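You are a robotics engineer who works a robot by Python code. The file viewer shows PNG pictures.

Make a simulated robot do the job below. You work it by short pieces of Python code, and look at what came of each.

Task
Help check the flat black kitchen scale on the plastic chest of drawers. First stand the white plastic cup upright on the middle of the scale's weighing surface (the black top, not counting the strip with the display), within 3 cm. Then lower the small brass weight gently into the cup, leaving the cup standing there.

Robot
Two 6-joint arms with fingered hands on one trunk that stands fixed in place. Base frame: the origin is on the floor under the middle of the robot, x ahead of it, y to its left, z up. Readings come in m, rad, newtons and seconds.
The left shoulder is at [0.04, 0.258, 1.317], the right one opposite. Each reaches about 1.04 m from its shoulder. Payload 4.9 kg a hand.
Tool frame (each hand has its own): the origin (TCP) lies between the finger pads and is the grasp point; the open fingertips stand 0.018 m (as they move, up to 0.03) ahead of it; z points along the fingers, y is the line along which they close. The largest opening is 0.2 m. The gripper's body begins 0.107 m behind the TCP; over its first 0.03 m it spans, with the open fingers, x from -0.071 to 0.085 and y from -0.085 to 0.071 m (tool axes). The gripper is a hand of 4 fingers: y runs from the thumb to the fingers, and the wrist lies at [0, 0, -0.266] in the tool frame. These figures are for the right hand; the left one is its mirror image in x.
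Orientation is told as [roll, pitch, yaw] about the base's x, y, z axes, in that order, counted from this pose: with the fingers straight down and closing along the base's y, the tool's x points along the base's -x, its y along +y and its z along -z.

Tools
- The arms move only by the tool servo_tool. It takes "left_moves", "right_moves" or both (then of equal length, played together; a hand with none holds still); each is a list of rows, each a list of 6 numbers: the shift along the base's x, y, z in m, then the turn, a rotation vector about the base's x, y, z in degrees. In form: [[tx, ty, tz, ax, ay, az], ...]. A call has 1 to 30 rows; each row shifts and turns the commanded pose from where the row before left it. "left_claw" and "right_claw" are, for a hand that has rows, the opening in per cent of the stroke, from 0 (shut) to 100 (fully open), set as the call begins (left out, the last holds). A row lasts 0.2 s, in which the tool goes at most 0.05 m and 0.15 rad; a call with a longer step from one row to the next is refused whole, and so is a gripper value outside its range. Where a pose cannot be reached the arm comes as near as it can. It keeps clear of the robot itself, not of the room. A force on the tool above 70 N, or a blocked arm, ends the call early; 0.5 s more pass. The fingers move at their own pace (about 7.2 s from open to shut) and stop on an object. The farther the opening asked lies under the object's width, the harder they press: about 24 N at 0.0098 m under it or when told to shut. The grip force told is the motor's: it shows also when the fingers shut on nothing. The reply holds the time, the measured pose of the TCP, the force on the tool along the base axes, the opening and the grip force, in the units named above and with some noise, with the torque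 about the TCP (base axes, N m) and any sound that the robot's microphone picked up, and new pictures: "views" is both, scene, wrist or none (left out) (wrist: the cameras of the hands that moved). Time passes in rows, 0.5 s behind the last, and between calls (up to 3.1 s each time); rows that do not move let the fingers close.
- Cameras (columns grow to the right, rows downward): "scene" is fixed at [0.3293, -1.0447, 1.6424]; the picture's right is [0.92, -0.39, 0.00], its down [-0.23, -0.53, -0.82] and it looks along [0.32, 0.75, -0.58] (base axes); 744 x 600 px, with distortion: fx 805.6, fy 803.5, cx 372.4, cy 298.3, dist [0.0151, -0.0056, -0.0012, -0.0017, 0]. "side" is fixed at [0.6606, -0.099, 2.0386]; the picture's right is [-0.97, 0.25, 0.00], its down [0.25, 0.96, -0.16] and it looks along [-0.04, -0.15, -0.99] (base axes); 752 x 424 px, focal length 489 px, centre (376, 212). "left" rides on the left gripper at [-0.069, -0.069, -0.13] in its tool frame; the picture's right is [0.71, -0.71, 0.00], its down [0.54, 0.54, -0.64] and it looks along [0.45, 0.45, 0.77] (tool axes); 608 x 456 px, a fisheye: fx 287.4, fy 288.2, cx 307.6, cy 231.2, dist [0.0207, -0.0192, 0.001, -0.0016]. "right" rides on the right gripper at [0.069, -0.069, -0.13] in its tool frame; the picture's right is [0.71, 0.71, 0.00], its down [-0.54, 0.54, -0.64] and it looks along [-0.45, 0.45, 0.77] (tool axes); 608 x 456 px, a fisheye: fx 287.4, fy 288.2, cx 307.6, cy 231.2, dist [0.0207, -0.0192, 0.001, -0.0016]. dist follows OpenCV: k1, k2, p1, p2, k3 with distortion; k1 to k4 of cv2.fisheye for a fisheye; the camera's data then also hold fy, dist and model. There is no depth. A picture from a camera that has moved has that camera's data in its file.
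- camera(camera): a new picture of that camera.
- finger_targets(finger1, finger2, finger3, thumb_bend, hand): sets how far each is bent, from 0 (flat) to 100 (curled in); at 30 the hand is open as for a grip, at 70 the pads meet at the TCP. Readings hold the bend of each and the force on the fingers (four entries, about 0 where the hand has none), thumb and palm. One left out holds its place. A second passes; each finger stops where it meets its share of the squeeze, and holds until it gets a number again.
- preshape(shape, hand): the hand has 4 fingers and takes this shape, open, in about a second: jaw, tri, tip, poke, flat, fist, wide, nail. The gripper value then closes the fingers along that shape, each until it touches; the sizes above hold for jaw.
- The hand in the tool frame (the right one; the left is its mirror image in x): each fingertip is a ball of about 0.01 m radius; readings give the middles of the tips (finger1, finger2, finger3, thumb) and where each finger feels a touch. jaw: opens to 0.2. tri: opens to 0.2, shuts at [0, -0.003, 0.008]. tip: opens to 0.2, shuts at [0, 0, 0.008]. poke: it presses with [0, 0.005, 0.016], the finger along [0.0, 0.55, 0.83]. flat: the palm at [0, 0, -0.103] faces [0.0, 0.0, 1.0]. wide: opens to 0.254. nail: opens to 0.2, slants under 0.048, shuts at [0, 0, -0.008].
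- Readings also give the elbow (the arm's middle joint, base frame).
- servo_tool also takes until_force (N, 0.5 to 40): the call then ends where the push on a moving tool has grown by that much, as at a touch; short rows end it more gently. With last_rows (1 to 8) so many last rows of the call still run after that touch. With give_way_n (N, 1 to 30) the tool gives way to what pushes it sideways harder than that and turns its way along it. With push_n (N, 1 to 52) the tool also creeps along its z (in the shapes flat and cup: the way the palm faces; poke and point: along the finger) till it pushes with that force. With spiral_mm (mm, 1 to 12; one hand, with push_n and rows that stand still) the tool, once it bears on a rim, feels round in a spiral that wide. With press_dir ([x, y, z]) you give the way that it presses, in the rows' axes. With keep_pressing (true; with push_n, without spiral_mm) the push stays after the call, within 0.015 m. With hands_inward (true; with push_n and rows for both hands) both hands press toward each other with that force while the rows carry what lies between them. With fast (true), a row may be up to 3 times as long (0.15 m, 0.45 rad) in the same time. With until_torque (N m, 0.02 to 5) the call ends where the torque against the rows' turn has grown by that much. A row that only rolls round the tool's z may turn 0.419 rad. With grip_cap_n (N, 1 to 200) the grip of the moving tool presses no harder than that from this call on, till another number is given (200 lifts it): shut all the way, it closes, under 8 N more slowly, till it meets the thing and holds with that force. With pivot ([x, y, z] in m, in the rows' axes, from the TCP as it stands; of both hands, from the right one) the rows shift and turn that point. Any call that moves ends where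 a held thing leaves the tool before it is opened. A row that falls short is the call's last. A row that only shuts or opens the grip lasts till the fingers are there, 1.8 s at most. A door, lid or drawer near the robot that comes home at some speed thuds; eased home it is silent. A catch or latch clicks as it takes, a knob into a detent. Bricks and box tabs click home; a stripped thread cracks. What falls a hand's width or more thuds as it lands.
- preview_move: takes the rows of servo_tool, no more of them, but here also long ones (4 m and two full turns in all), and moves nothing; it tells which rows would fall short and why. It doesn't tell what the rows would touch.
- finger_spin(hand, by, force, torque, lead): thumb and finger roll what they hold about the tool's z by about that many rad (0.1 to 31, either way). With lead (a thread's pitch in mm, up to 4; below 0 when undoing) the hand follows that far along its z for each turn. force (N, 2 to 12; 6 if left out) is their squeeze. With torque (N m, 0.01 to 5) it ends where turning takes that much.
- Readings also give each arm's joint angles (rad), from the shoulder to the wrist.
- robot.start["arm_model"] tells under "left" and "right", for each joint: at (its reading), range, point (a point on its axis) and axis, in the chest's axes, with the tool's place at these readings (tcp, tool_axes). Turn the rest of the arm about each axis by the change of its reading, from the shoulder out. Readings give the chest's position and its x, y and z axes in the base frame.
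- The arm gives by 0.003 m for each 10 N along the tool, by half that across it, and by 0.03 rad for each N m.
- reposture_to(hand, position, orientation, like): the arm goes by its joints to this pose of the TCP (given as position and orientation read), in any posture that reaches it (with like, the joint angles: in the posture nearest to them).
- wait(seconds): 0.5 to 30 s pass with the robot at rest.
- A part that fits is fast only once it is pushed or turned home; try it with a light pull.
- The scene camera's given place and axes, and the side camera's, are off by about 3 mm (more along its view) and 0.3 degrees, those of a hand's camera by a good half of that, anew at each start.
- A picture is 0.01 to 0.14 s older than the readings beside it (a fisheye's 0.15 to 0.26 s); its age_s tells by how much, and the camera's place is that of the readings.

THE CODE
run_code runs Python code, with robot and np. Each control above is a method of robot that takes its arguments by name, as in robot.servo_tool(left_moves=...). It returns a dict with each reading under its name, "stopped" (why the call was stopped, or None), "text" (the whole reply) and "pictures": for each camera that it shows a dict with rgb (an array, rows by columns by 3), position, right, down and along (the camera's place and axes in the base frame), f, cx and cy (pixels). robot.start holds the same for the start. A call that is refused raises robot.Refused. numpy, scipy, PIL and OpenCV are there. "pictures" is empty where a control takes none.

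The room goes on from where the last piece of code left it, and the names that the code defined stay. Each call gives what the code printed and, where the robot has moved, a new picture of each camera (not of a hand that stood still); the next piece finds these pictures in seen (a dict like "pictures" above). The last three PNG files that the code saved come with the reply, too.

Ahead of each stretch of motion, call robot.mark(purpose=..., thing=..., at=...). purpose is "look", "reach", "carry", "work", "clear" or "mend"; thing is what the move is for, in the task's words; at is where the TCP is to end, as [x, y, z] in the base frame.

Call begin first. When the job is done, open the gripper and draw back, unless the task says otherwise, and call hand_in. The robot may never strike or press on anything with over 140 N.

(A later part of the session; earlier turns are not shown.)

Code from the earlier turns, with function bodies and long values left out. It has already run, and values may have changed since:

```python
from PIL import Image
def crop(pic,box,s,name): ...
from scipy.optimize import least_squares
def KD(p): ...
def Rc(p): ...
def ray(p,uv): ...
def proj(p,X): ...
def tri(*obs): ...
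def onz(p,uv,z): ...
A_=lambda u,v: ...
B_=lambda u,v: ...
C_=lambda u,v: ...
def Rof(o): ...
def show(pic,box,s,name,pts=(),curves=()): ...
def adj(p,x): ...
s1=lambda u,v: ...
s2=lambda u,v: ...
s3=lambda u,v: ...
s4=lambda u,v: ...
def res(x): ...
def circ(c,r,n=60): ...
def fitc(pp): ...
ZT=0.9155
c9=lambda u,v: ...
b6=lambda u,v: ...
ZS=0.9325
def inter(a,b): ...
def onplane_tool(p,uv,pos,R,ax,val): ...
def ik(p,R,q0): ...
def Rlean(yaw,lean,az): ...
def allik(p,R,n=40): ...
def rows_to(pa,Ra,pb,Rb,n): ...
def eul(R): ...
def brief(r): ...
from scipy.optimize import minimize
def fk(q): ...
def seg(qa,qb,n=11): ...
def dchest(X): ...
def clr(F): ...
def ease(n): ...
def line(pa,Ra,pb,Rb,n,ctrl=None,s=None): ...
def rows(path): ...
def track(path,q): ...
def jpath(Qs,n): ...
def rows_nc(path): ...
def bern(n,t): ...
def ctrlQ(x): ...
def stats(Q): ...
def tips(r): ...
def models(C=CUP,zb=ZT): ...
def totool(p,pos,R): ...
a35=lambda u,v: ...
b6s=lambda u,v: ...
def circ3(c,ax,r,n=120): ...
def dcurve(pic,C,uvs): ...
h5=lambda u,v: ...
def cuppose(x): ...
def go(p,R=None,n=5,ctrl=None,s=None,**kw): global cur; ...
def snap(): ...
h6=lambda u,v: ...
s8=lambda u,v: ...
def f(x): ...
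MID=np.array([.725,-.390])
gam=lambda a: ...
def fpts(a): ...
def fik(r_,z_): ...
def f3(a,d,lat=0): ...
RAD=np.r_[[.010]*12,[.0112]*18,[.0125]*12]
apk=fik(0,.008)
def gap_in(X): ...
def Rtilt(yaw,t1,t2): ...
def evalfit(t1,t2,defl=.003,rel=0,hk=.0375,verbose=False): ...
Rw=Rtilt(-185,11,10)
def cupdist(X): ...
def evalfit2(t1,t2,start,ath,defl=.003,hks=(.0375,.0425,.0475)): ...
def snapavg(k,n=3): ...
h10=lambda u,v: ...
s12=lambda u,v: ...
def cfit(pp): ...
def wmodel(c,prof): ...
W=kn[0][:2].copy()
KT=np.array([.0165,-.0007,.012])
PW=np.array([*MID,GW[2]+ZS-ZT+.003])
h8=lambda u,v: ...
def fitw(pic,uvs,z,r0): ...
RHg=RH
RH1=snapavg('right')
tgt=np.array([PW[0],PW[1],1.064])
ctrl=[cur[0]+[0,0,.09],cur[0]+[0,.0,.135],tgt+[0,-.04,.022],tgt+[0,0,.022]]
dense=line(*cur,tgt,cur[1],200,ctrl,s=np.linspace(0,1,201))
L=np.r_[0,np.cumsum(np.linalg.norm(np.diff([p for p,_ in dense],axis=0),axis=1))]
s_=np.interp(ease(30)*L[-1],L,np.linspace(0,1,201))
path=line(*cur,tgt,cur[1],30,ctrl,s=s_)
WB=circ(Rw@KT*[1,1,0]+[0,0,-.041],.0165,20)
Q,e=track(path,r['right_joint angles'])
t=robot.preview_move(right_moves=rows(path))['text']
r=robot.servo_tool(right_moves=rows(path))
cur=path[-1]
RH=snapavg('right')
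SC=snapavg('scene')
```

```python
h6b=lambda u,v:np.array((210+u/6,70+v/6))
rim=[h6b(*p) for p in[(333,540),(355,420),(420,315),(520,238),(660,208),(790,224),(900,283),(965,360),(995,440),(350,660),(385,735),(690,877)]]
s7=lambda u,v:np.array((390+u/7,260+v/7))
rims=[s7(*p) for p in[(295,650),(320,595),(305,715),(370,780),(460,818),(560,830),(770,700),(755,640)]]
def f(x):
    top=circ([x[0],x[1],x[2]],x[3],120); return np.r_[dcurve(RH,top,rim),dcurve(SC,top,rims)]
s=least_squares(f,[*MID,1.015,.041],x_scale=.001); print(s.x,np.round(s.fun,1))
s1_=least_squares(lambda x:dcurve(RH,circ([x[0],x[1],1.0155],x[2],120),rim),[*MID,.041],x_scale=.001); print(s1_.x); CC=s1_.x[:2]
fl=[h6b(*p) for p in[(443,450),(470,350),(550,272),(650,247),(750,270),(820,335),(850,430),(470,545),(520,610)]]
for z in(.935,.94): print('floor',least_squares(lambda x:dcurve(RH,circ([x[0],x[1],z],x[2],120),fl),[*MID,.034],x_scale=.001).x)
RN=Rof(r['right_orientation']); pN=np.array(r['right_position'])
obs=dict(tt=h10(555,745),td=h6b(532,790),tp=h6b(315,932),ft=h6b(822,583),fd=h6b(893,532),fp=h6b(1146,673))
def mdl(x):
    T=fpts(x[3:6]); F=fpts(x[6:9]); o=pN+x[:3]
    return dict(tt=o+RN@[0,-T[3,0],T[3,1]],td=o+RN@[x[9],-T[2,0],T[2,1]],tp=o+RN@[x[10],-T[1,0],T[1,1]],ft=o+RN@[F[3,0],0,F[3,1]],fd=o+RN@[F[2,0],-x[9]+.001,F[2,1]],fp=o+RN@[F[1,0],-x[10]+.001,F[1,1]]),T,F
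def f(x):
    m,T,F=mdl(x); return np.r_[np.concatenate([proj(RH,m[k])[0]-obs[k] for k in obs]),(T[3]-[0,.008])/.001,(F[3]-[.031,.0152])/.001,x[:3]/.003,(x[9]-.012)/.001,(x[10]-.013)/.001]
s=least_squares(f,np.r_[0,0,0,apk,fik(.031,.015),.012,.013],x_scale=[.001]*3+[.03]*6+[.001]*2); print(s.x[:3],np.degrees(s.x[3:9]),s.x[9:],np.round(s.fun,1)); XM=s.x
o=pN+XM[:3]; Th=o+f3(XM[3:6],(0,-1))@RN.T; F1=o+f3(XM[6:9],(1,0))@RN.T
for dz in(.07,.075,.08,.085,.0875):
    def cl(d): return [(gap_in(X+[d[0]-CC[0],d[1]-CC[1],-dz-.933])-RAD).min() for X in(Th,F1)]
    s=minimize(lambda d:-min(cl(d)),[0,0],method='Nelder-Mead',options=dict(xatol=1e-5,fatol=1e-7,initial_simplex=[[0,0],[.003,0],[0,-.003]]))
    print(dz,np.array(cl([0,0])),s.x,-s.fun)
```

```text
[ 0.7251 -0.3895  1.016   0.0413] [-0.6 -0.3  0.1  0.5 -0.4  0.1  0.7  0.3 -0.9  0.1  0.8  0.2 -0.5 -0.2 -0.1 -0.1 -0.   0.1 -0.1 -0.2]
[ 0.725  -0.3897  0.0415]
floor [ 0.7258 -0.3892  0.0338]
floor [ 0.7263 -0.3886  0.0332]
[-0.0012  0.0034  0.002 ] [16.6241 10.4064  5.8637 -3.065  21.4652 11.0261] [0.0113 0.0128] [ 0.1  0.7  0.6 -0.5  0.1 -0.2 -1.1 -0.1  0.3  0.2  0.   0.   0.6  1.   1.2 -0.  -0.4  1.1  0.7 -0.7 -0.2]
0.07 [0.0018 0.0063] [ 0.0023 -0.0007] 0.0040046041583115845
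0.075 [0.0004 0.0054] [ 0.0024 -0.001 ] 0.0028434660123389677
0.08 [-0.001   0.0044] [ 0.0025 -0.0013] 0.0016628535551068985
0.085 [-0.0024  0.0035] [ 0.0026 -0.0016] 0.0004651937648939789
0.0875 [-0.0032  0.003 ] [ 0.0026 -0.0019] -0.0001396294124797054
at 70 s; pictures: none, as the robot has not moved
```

```python
PW=PW+[.0026,-.0018,0]
robot.mark(purpose='carry',thing='small brass weight',at=PW.tolist())
r=go(PW+[0,0,.015],None,16); brief(r); print(cur[0])
RH=snapavg('right'); SC=snapavg('scene')
show(RH,(210,70,440,290),6,'a.png',(),[circ([*CC,1.0155],.0415)]); show(SC,(390,320,560,500),7,'b.png',(),models(MID,ZS)[:3]);
```

```text
stopped None
clock 73.0
right_position [0.7047, -0.398, 0.9934]
right_orientation [-0.176, 0.194, 3.037]
right_ft_force [-0.6, -1.0, -2.4]
right_torque [-0.01, 0.02, 0.01]
right_gripper_width 0.0167
right_gripper_force 5.2
right_shape fingers
right_bend [59.0, 42.0, 42.0, 86.0]
right_finger forces [5.8, 0.0, 0.0, 0.0, 6.1, 0.0]
right_fingertips [[0.031, 0.0001, 0.0154], [-0.0001, 0.0806, 0.0078], [-0.08, -0.0002, 0.0077], [-0.0003, 0.0001, 0.0084]]
right_joint angles [0.716, 0.382, 0.0, 1.368, 1.445, -2.431, 2.58]
right_elbow [0.2955, -0.3955, 1.0772]
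right_touch [[0.0237, -0.001, 0.0126], None, None, [0.007, 0.0006, 0.0095]]
right joints allow a turn about the tool's z of [0.349, -5.585]
[ 0.7056 -0.3974  0.9915]
at 73 s; pictures: scene, right, side, a.png, b.png
```

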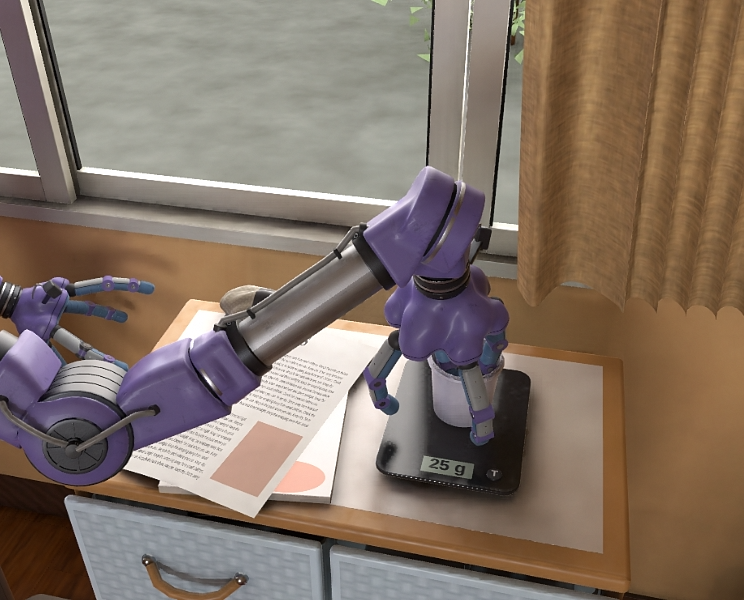

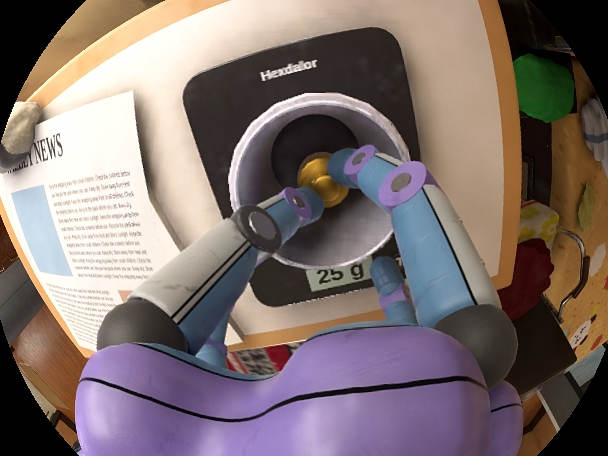

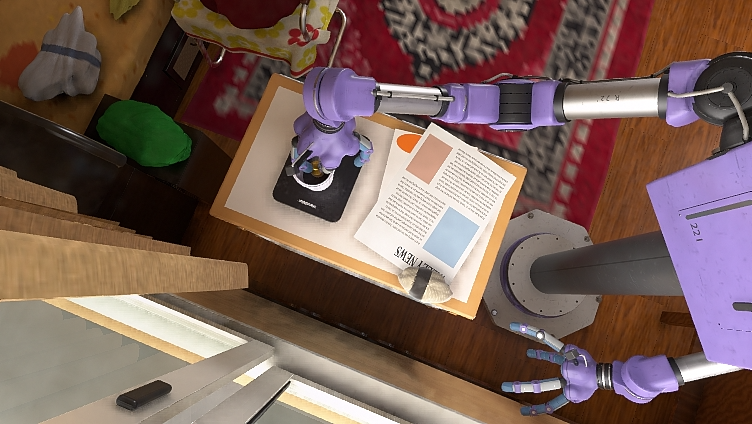

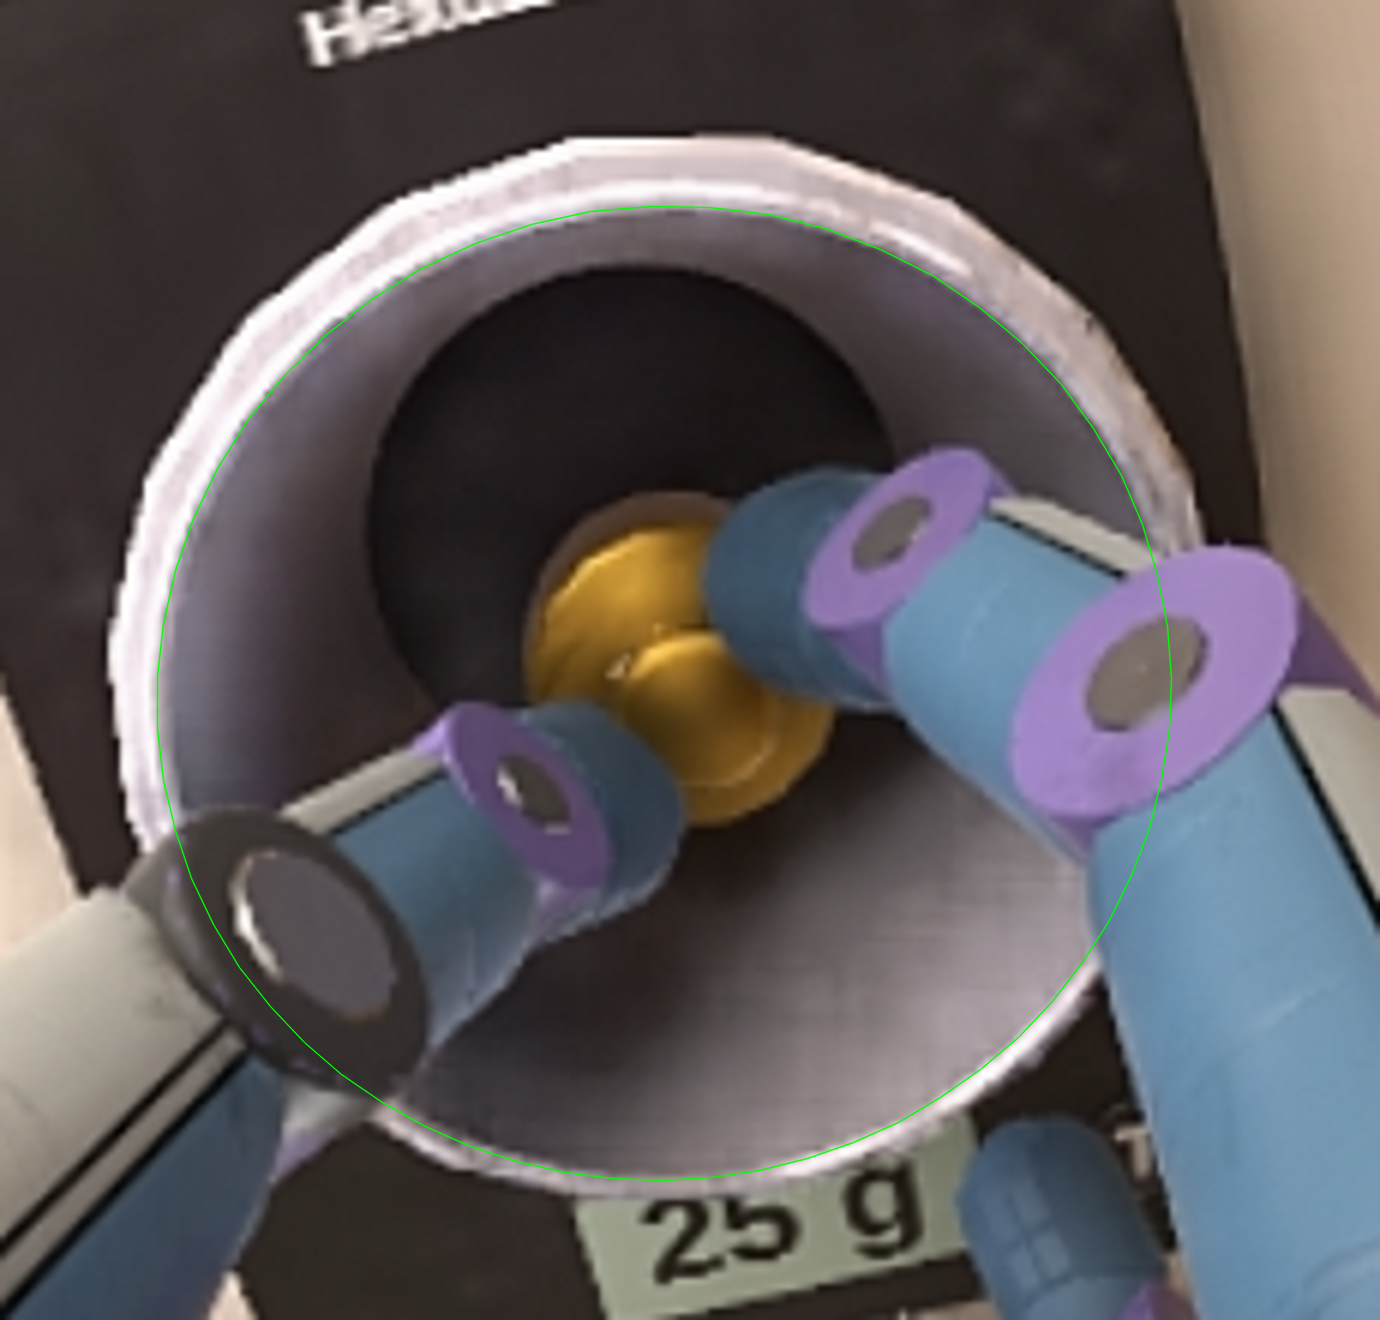

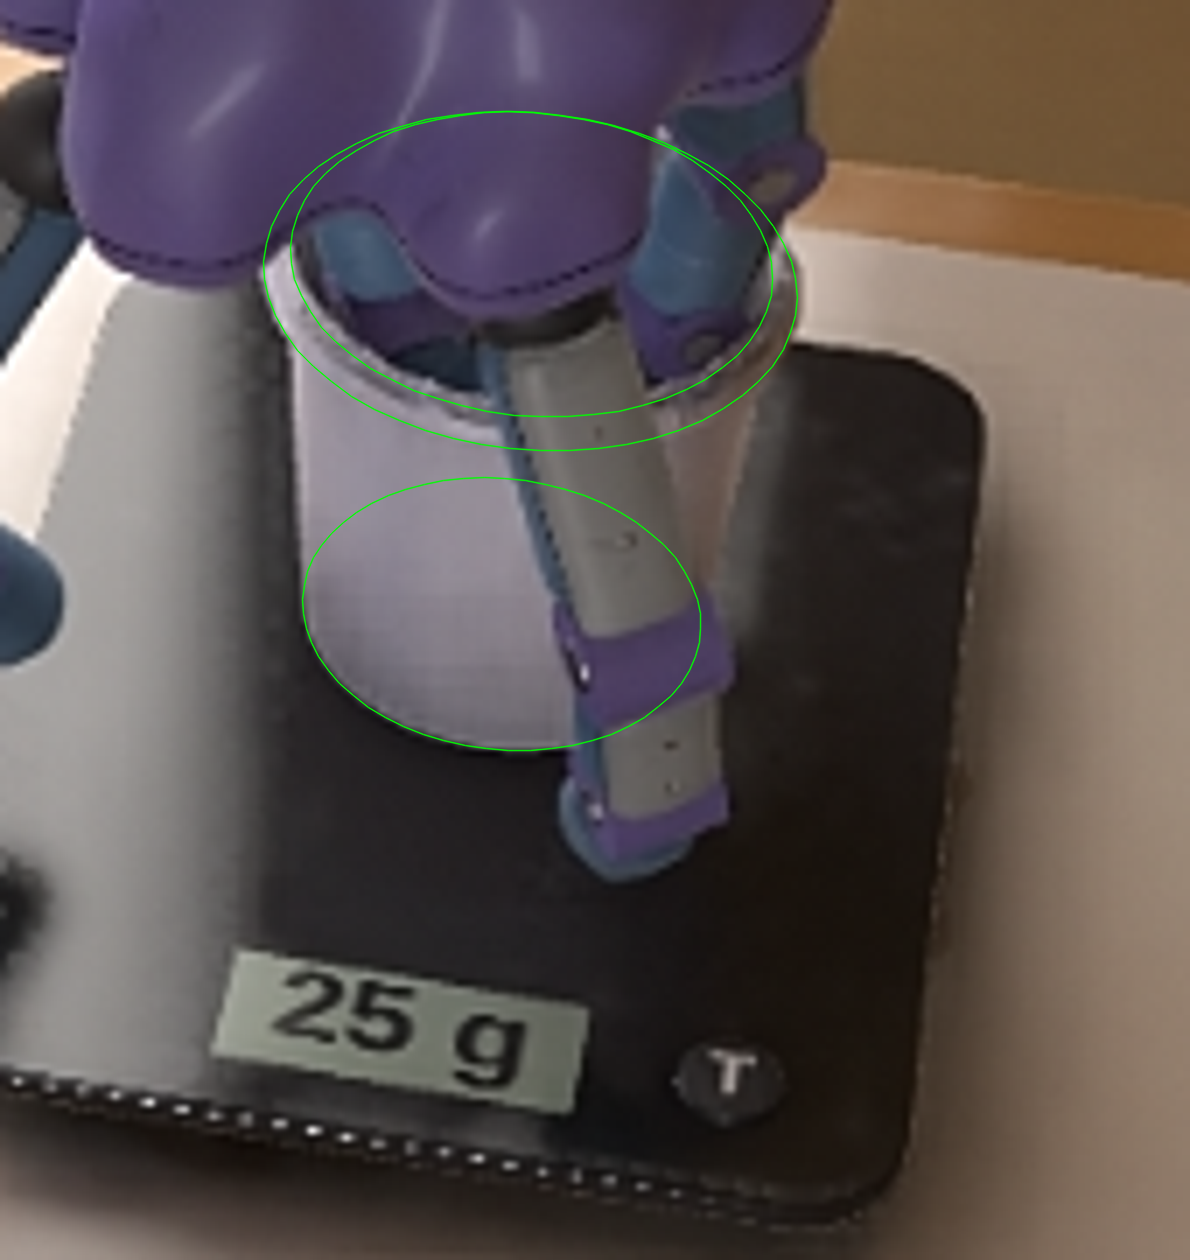

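```python
def centring(r,RH,rim,dzs):
    global RN,pN
    s1_=least_squares(lambda x:dcurve(RH,circ([x[0],x[1],1.0155],x[2],120),rim),[*MID,.041],x_scale=.001); C=s1_.x[:2]
    RN=Rof(r['right_orientation']); pN=np.array(r['right_position'])
    def f(x):
        m,_,_=mdl(np.r_[x,XM[3:]]); return np.r_[np.concatenate([proj(RH,m[k])[0]-obs[k] for k in obs]),(x-XM[:3])/.003]
    o=pN+least_squares(f,XM[:3],x_scale=.001).x; Th=o+f3(XM[3:6],(0,-1))@RN.T; F1=o+f3(XM[6:9],(1,0))@RN.T
    print(s1_.x,o)
    for dz in dzs:
        def cl(d): return [(gap_in(X+[d[0]-C[0],d[1]-C[1],-dz-.933])-RAD).min() for X in(Th,F1)]
        s=minimize(lambda d:-min(cl(d))+.02*np.linalg.norm(d),[0,0],method='Nelder-Mead',options=dict(xatol=1e-5,fatol=1e-7,initial_simplex=[[0,0],[.003,0],[0,-.003]]))
        print(dz,np.array(cl([0,0])),s.x,cl(s.x))
    return s.x
rim=[h6b(*p) for p in[(168,700),(185,570),(250,425),(360,305),(500,232),(660,208),(800,222),(940,280),(1060,385),(1130,490),(1080,975),(950,1095),(800,1165),(650,1180),(480,1150)]]
d=centring(r,RH,rim,(0,.015)); assert np.linalg.norm(d)<.004
tgt=PW+[d[0],d[1],-.003]; p_from=cur[0].copy()
r=go(tgt,None,14,ctrl=[cur[0]+[d[0],d[1],-.008]],s=1-(1-np.linspace(0,1,15))**1.25,until_force=2); brief(r); print(cur[0])
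RH=snapavg('right'); SC=snapavg('scene')
show(RH,(210,70,440,290),6,'a.png',(),[circ([*CC,1.0155],.0415)]); show(SC,(390,320,560,500),7,'b.png',(),models(MID,ZS)[:3]);
```

```text
[ 0.7252 -0.3901  0.0415] [ 0.7051 -0.3964  0.9949]
0 [0.0047 0.0026] [-0.0005  0.0015] [np.float64(0.0036942274178388863), np.float64(0.003694253926949574)]
0.015 [ 0.0005 -0.0002] [-0.0001  0.0005] [np.float64(0.0001392407998411921), np.float64(0.00013924735265017328)]
stopped stopped in row 8 (right hand): the force on the tool changed by as much as was asked; the commanded pose now lies on the row's line, as far along as the tool got
clock 75.2
right_position [0.7068, -0.3989, 0.9847]
right_orientation [-0.176, 0.192, 3.037]
right_ft_force [0.6, -0.1, -1.6]
right_torque [0.0, 0.03, 0.03]
right_gripper_width 0.0167
right_gripper_force 6.3
right_shape fingers
right_bend [59.0, 42.0, 42.0, 86.0]
right_finger forces [6.6, 0.0, 0.0, 0.0, 6.8, 0.0]
right_fingertips [[0.0308, -0.0012, 0.0148], [-0.0001, 0.0806, 0.0078], [-0.08, -0.0002, 0.0077], [0.0, 0.0009, 0.0075]]
right_joint angles [0.709, 0.379, 0.0, 1.356, 1.415, -2.398, 2.55]
right_elbow [0.2919, -0.3988, 1.074]
right_touch [[0.0243, -0.0019, 0.0119], None, None, [0.0075, 0.0001, 0.01]]
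right joints allow a turn about the tool's z of [0.349, -5.411]
stopped in row 8 (right hand) the force on the tool changed by as much as was asked; the commanded pose now lies on the row's line, as far along as the tool got
[ 0.7054 -0.3969  0.9735]
at 75 s; pictures: scene, right, side, a.png, b.png
```

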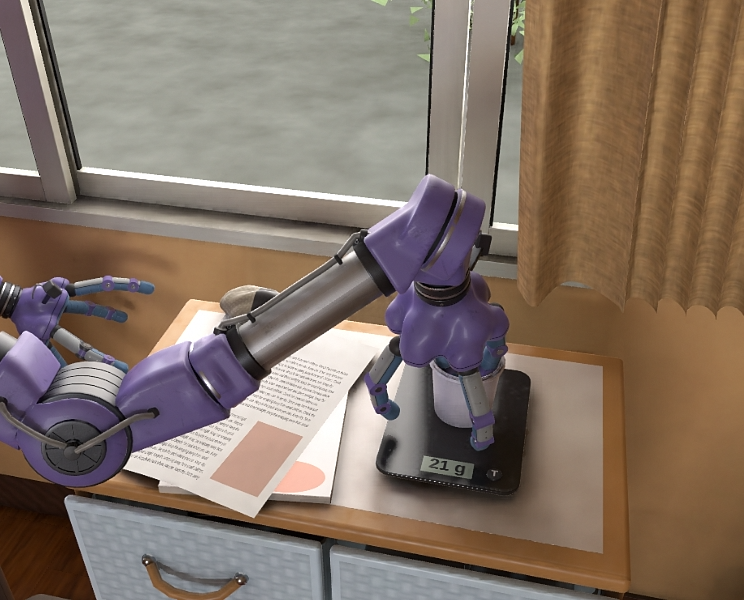

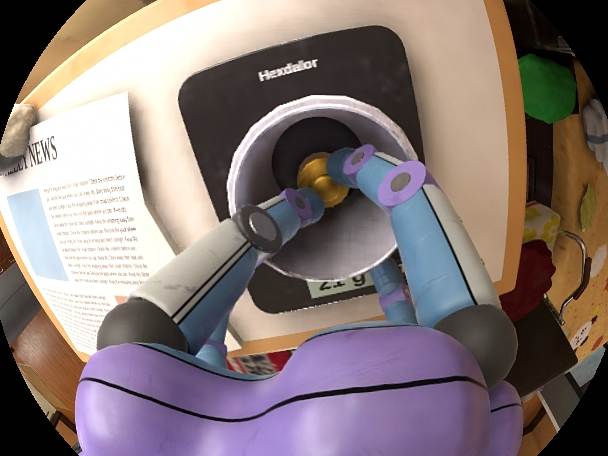

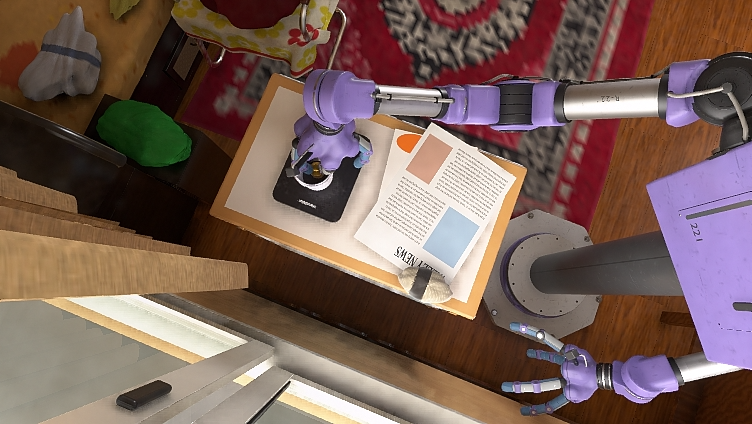

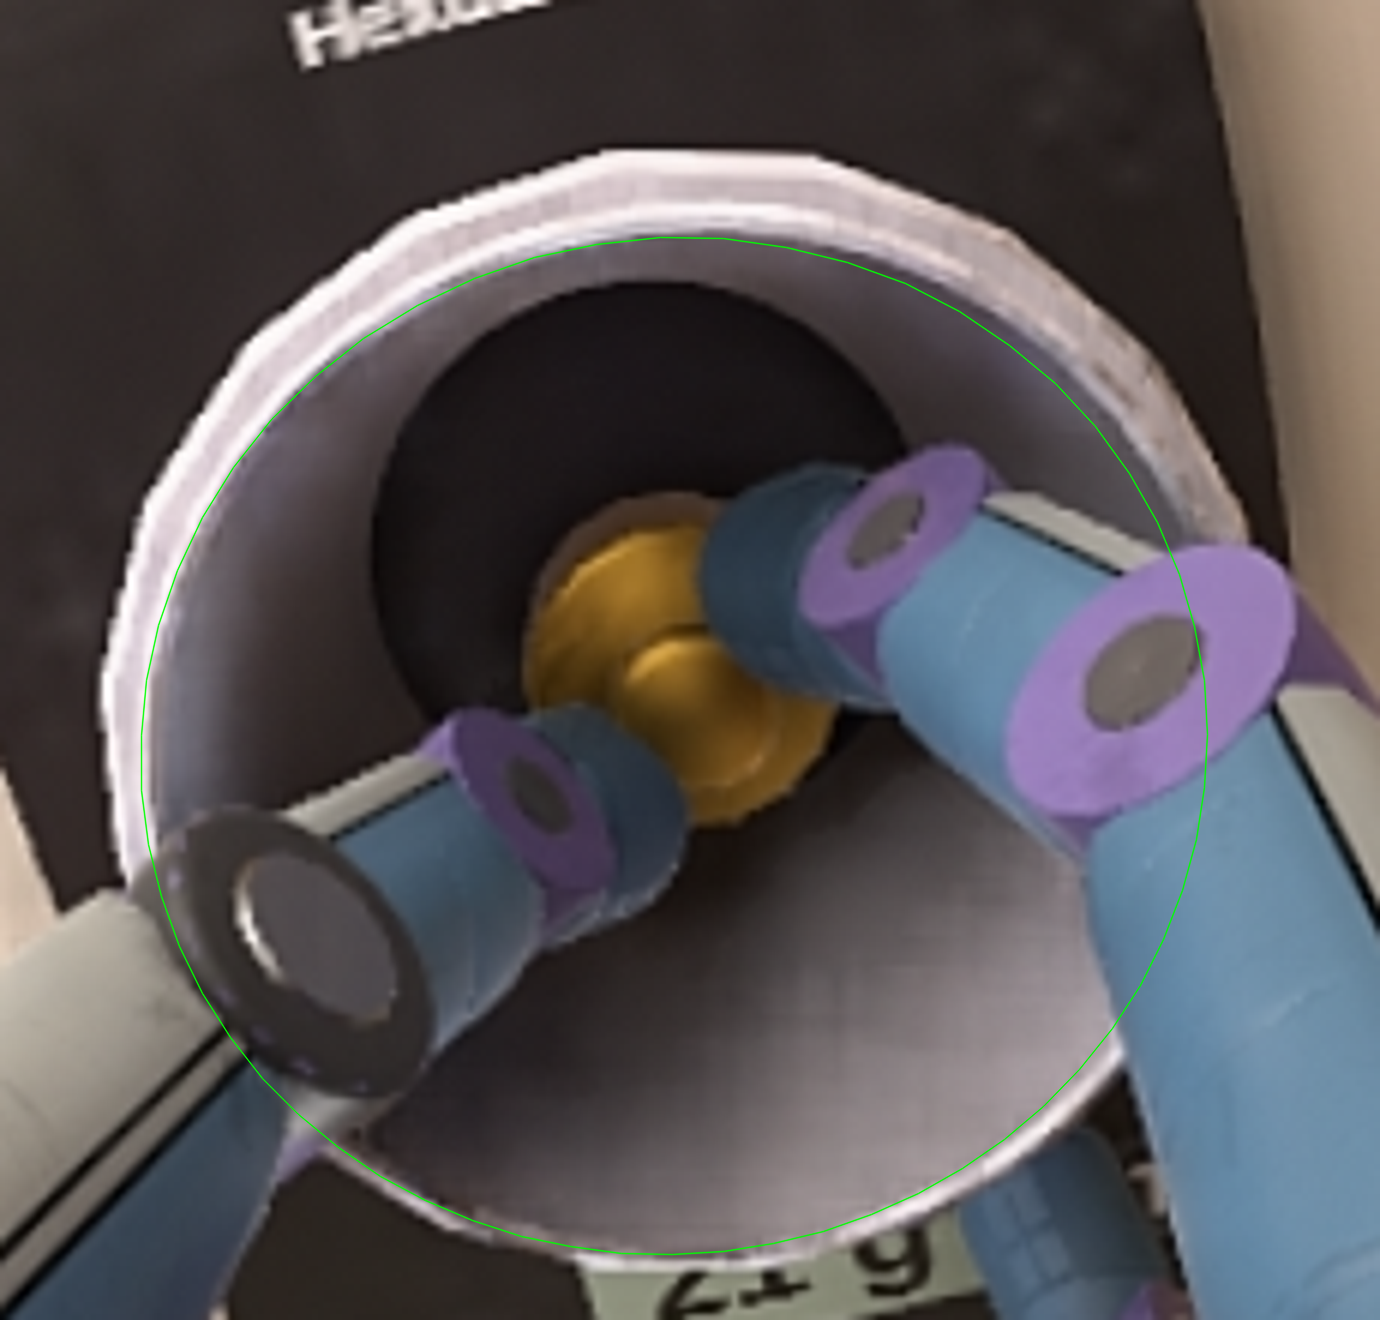

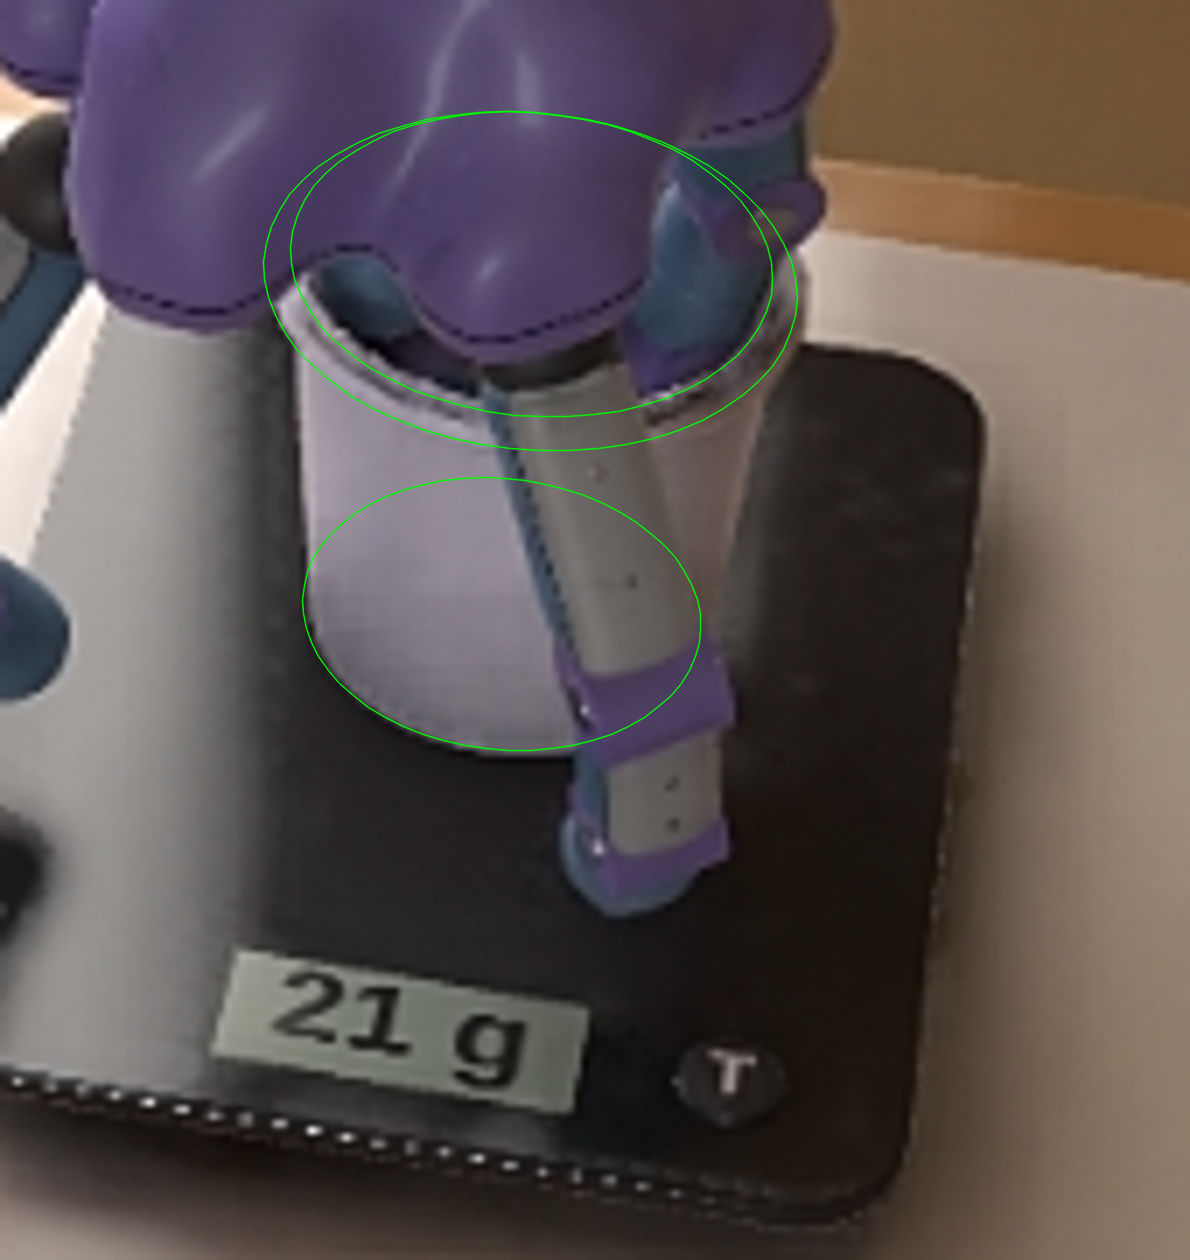

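```python
cur=(np.array([cur[0][0],cur[0][1],.9835]),cur[1])
def look():
    global RH,SC
    RH=snapavg('right',2); SC=snapavg('scene',2)
    Image.fromarray(np.hstack([show(RH,(210,80,440,305),4,None,(),[circ([*CC,1.0155],.0415)]),show(SC,(390,320,560,500),5,None,(),models(MID,ZS)[:3])])).save('a.png')
def short(r): print(r['clock'],r['stopped'],r['right_position'],r['right_ft_force'],r.get('right_mean force'),r['right_bend'],r['right_fingertips'][::3],r['right_finger forces'],r.get('right_touch'))
r=go(cur[0]+[0,0,-.005],None,6,s=np.linspace(0,1,7),until_force=6); short(r); look()
```

```text
76.7 None [0.7055, -0.3972, 0.9821] [0.3, 0.0, 1.7] None [60.0, 42.0, 42.0, 86.0] [[0.0293, -0.0018, 0.0144], [-0.0003, 0.0015, 0.0072]] [11.0, 0.0, 0.0, 0.0, 11.9, 0.1] [[0.0234, -0.0008, 0.0123], None, None, [0.0068, 0.0004, 0.0087]]
at 77 s; pictures: scene, side, a.png
```

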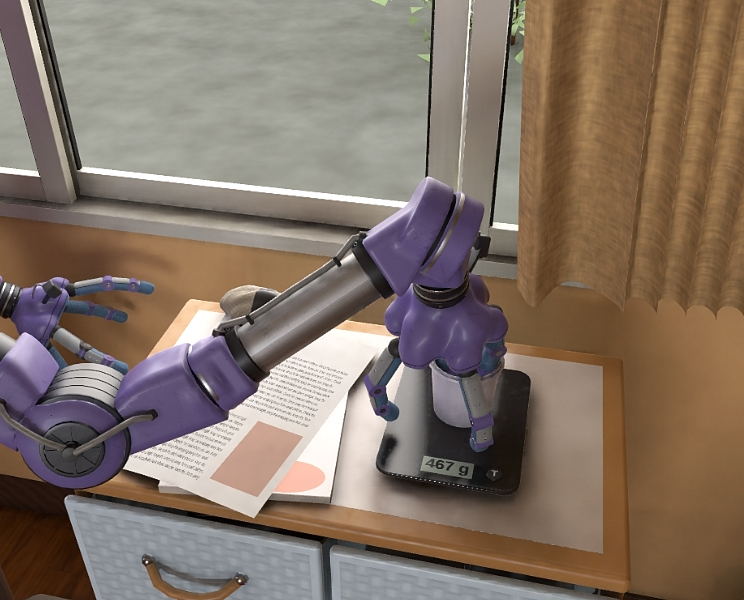

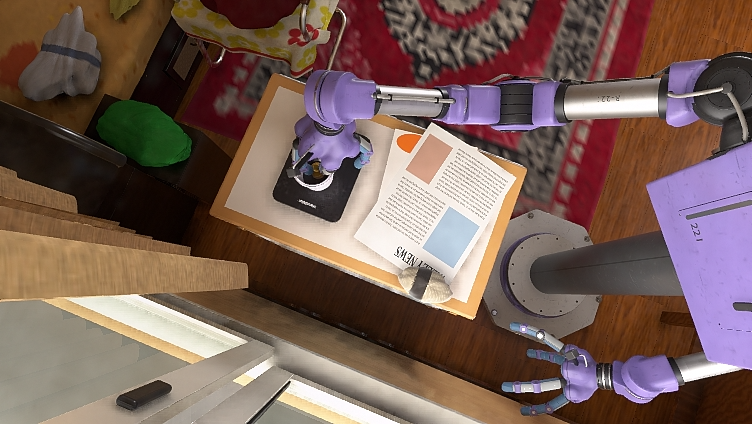

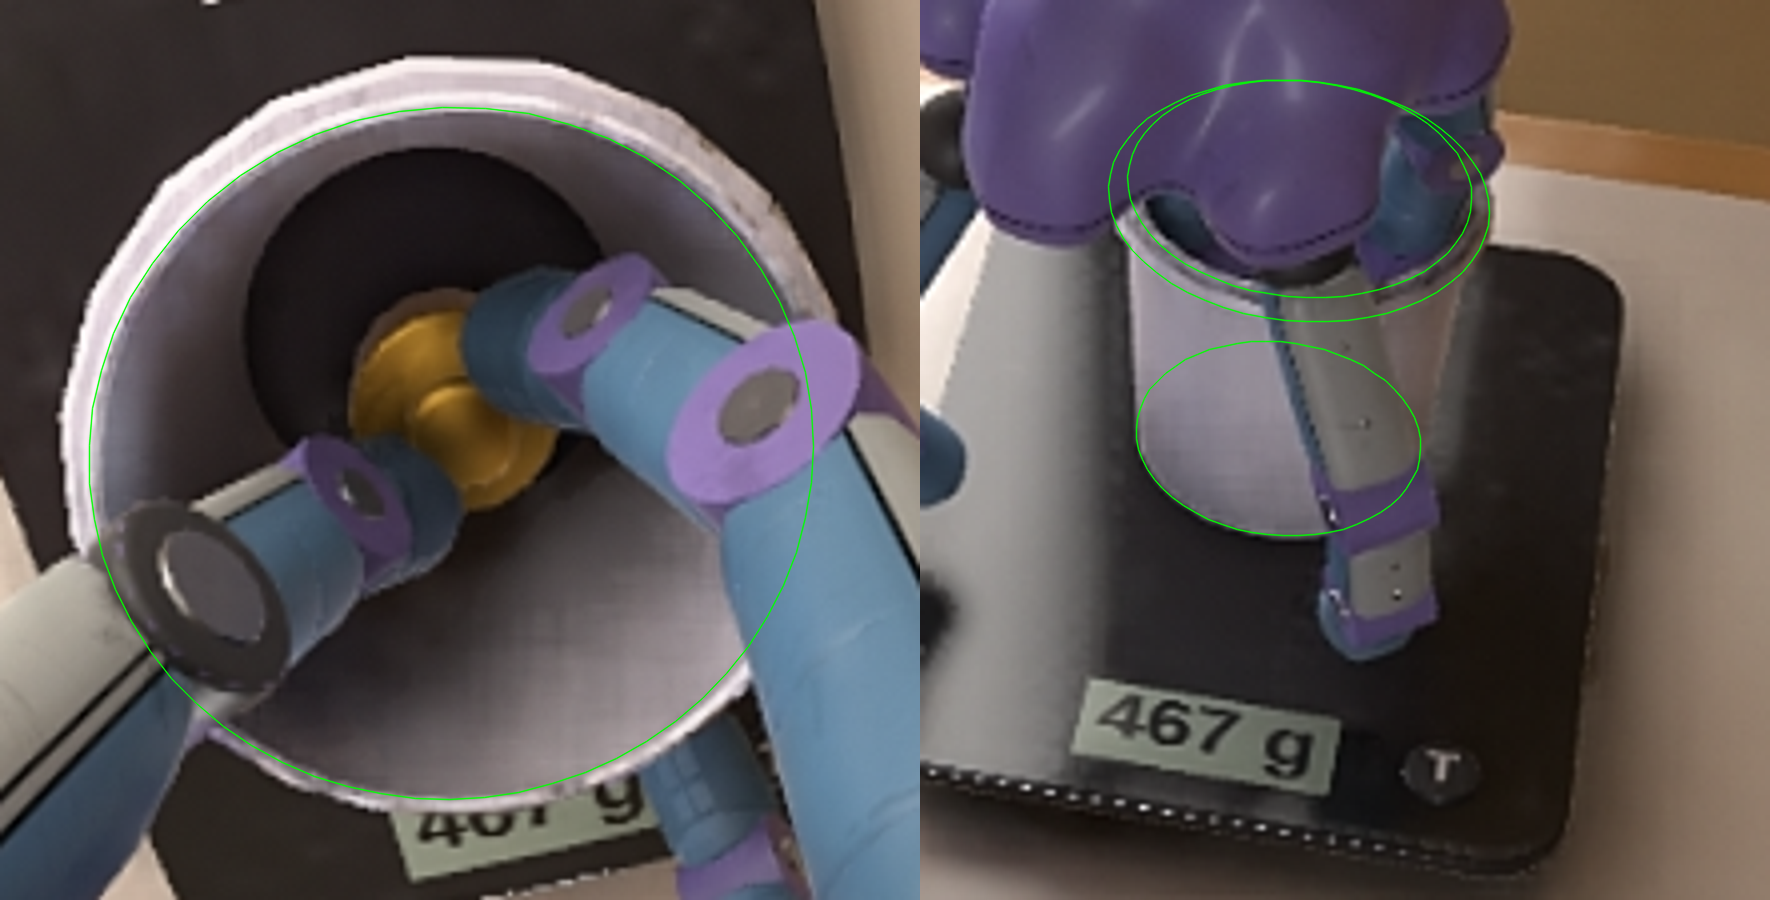

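```python
robot.mark(purpose='clear',thing='small brass weight',at=cur[0].tolist())
r=robot.servo_tool(right_moves=[[0,0,0,0,0,0]],grip_cap_n=2); short(r)
if r['right_finger forces'][0]>9.5:
    r=robot.finger_targets(hand='right',finger1=70); short(r)
look()
```

```text
77.0 None [0.7055, -0.3972, 0.9818] [-0.1, -0.7, 1.0] [-0.36, -0.69, 2.13] [59.0, 42.0, 42.0, 87.0] [[0.0293, -0.0018, 0.0144], [-0.0003, 0.0015, 0.0072]] [10.8, 0.0, 0.1, 0.1, 11.6, 0.1] [[0.0238, -0.0009, 0.012], None, None, [0.0072, 0.0005, 0.0095]]
77.9 None [0.7054, -0.3972, 0.9818] [-0.6, -0.1, 3.1] [-0.14, -0.12, 2.28] [59.0, 42.0, 42.0, 87.0] [[0.031, -0.0023, 0.0151], [-0.0003, 0.0015, 0.0072]] [11.0, 0.1, 0.0, 0.1, 11.6, 0.0] [[0.0619, 0.0034, -0.0271], None, None, [-0.0084, -0.0329, -0.0341]]
at 78 s; pictures: scene, side, a.png
```

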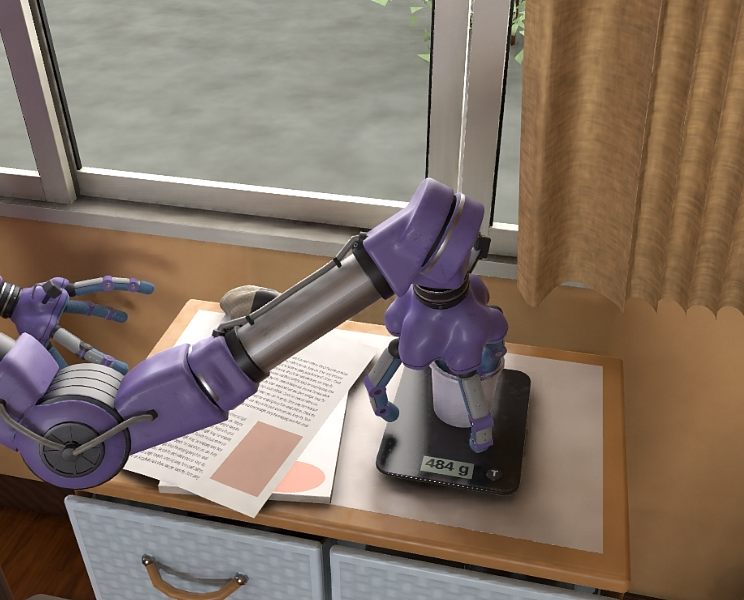

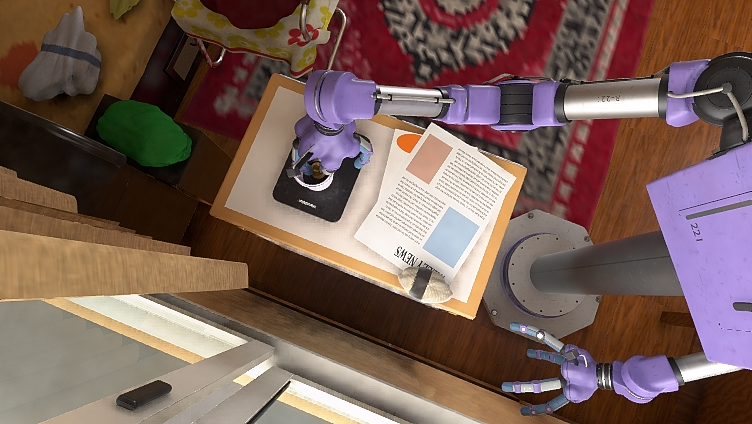

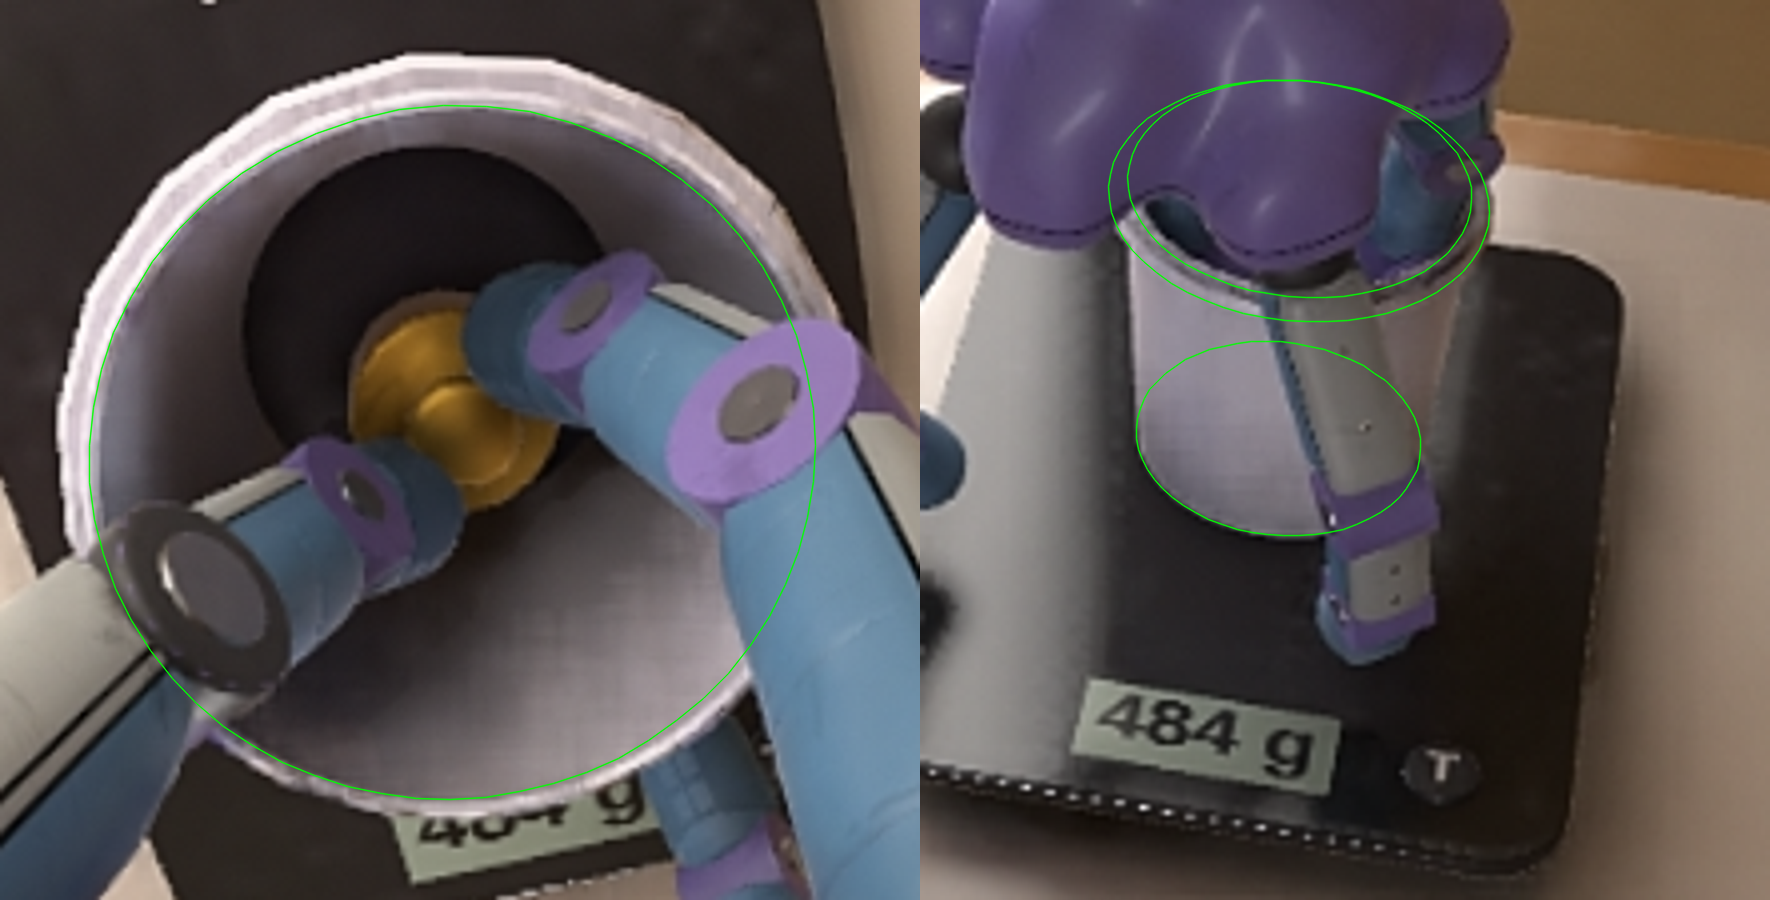

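```python
RHa=RH
r=robot.wait(seconds=.5); short(r); print(r['right_gripper_force']); look()
Image.fromarray(np.hstack([show(v,(285,140,365,220),7,None) for v in(RH1,RHa,RH)])).save('b.png')
```

```text
78.4 None [0.7054, -0.3972, 0.9818] [0.0, -0.5, 1.5] [-0.3, -0.13, 2.44] [59.0, 42.0, 42.0, 87.0] [[0.031, -0.0023, 0.0151], [-0.0003, 0.0015, 0.0072]] [11.2, 0.0, 0.1, 0.1, 11.6, 0.0] [[0.0621, 0.0038, -0.0266], None, None, [-0.0079, -0.0324, -0.0346]]
11.6
at 78 s; pictures: scene, side, a.png, b.png
```

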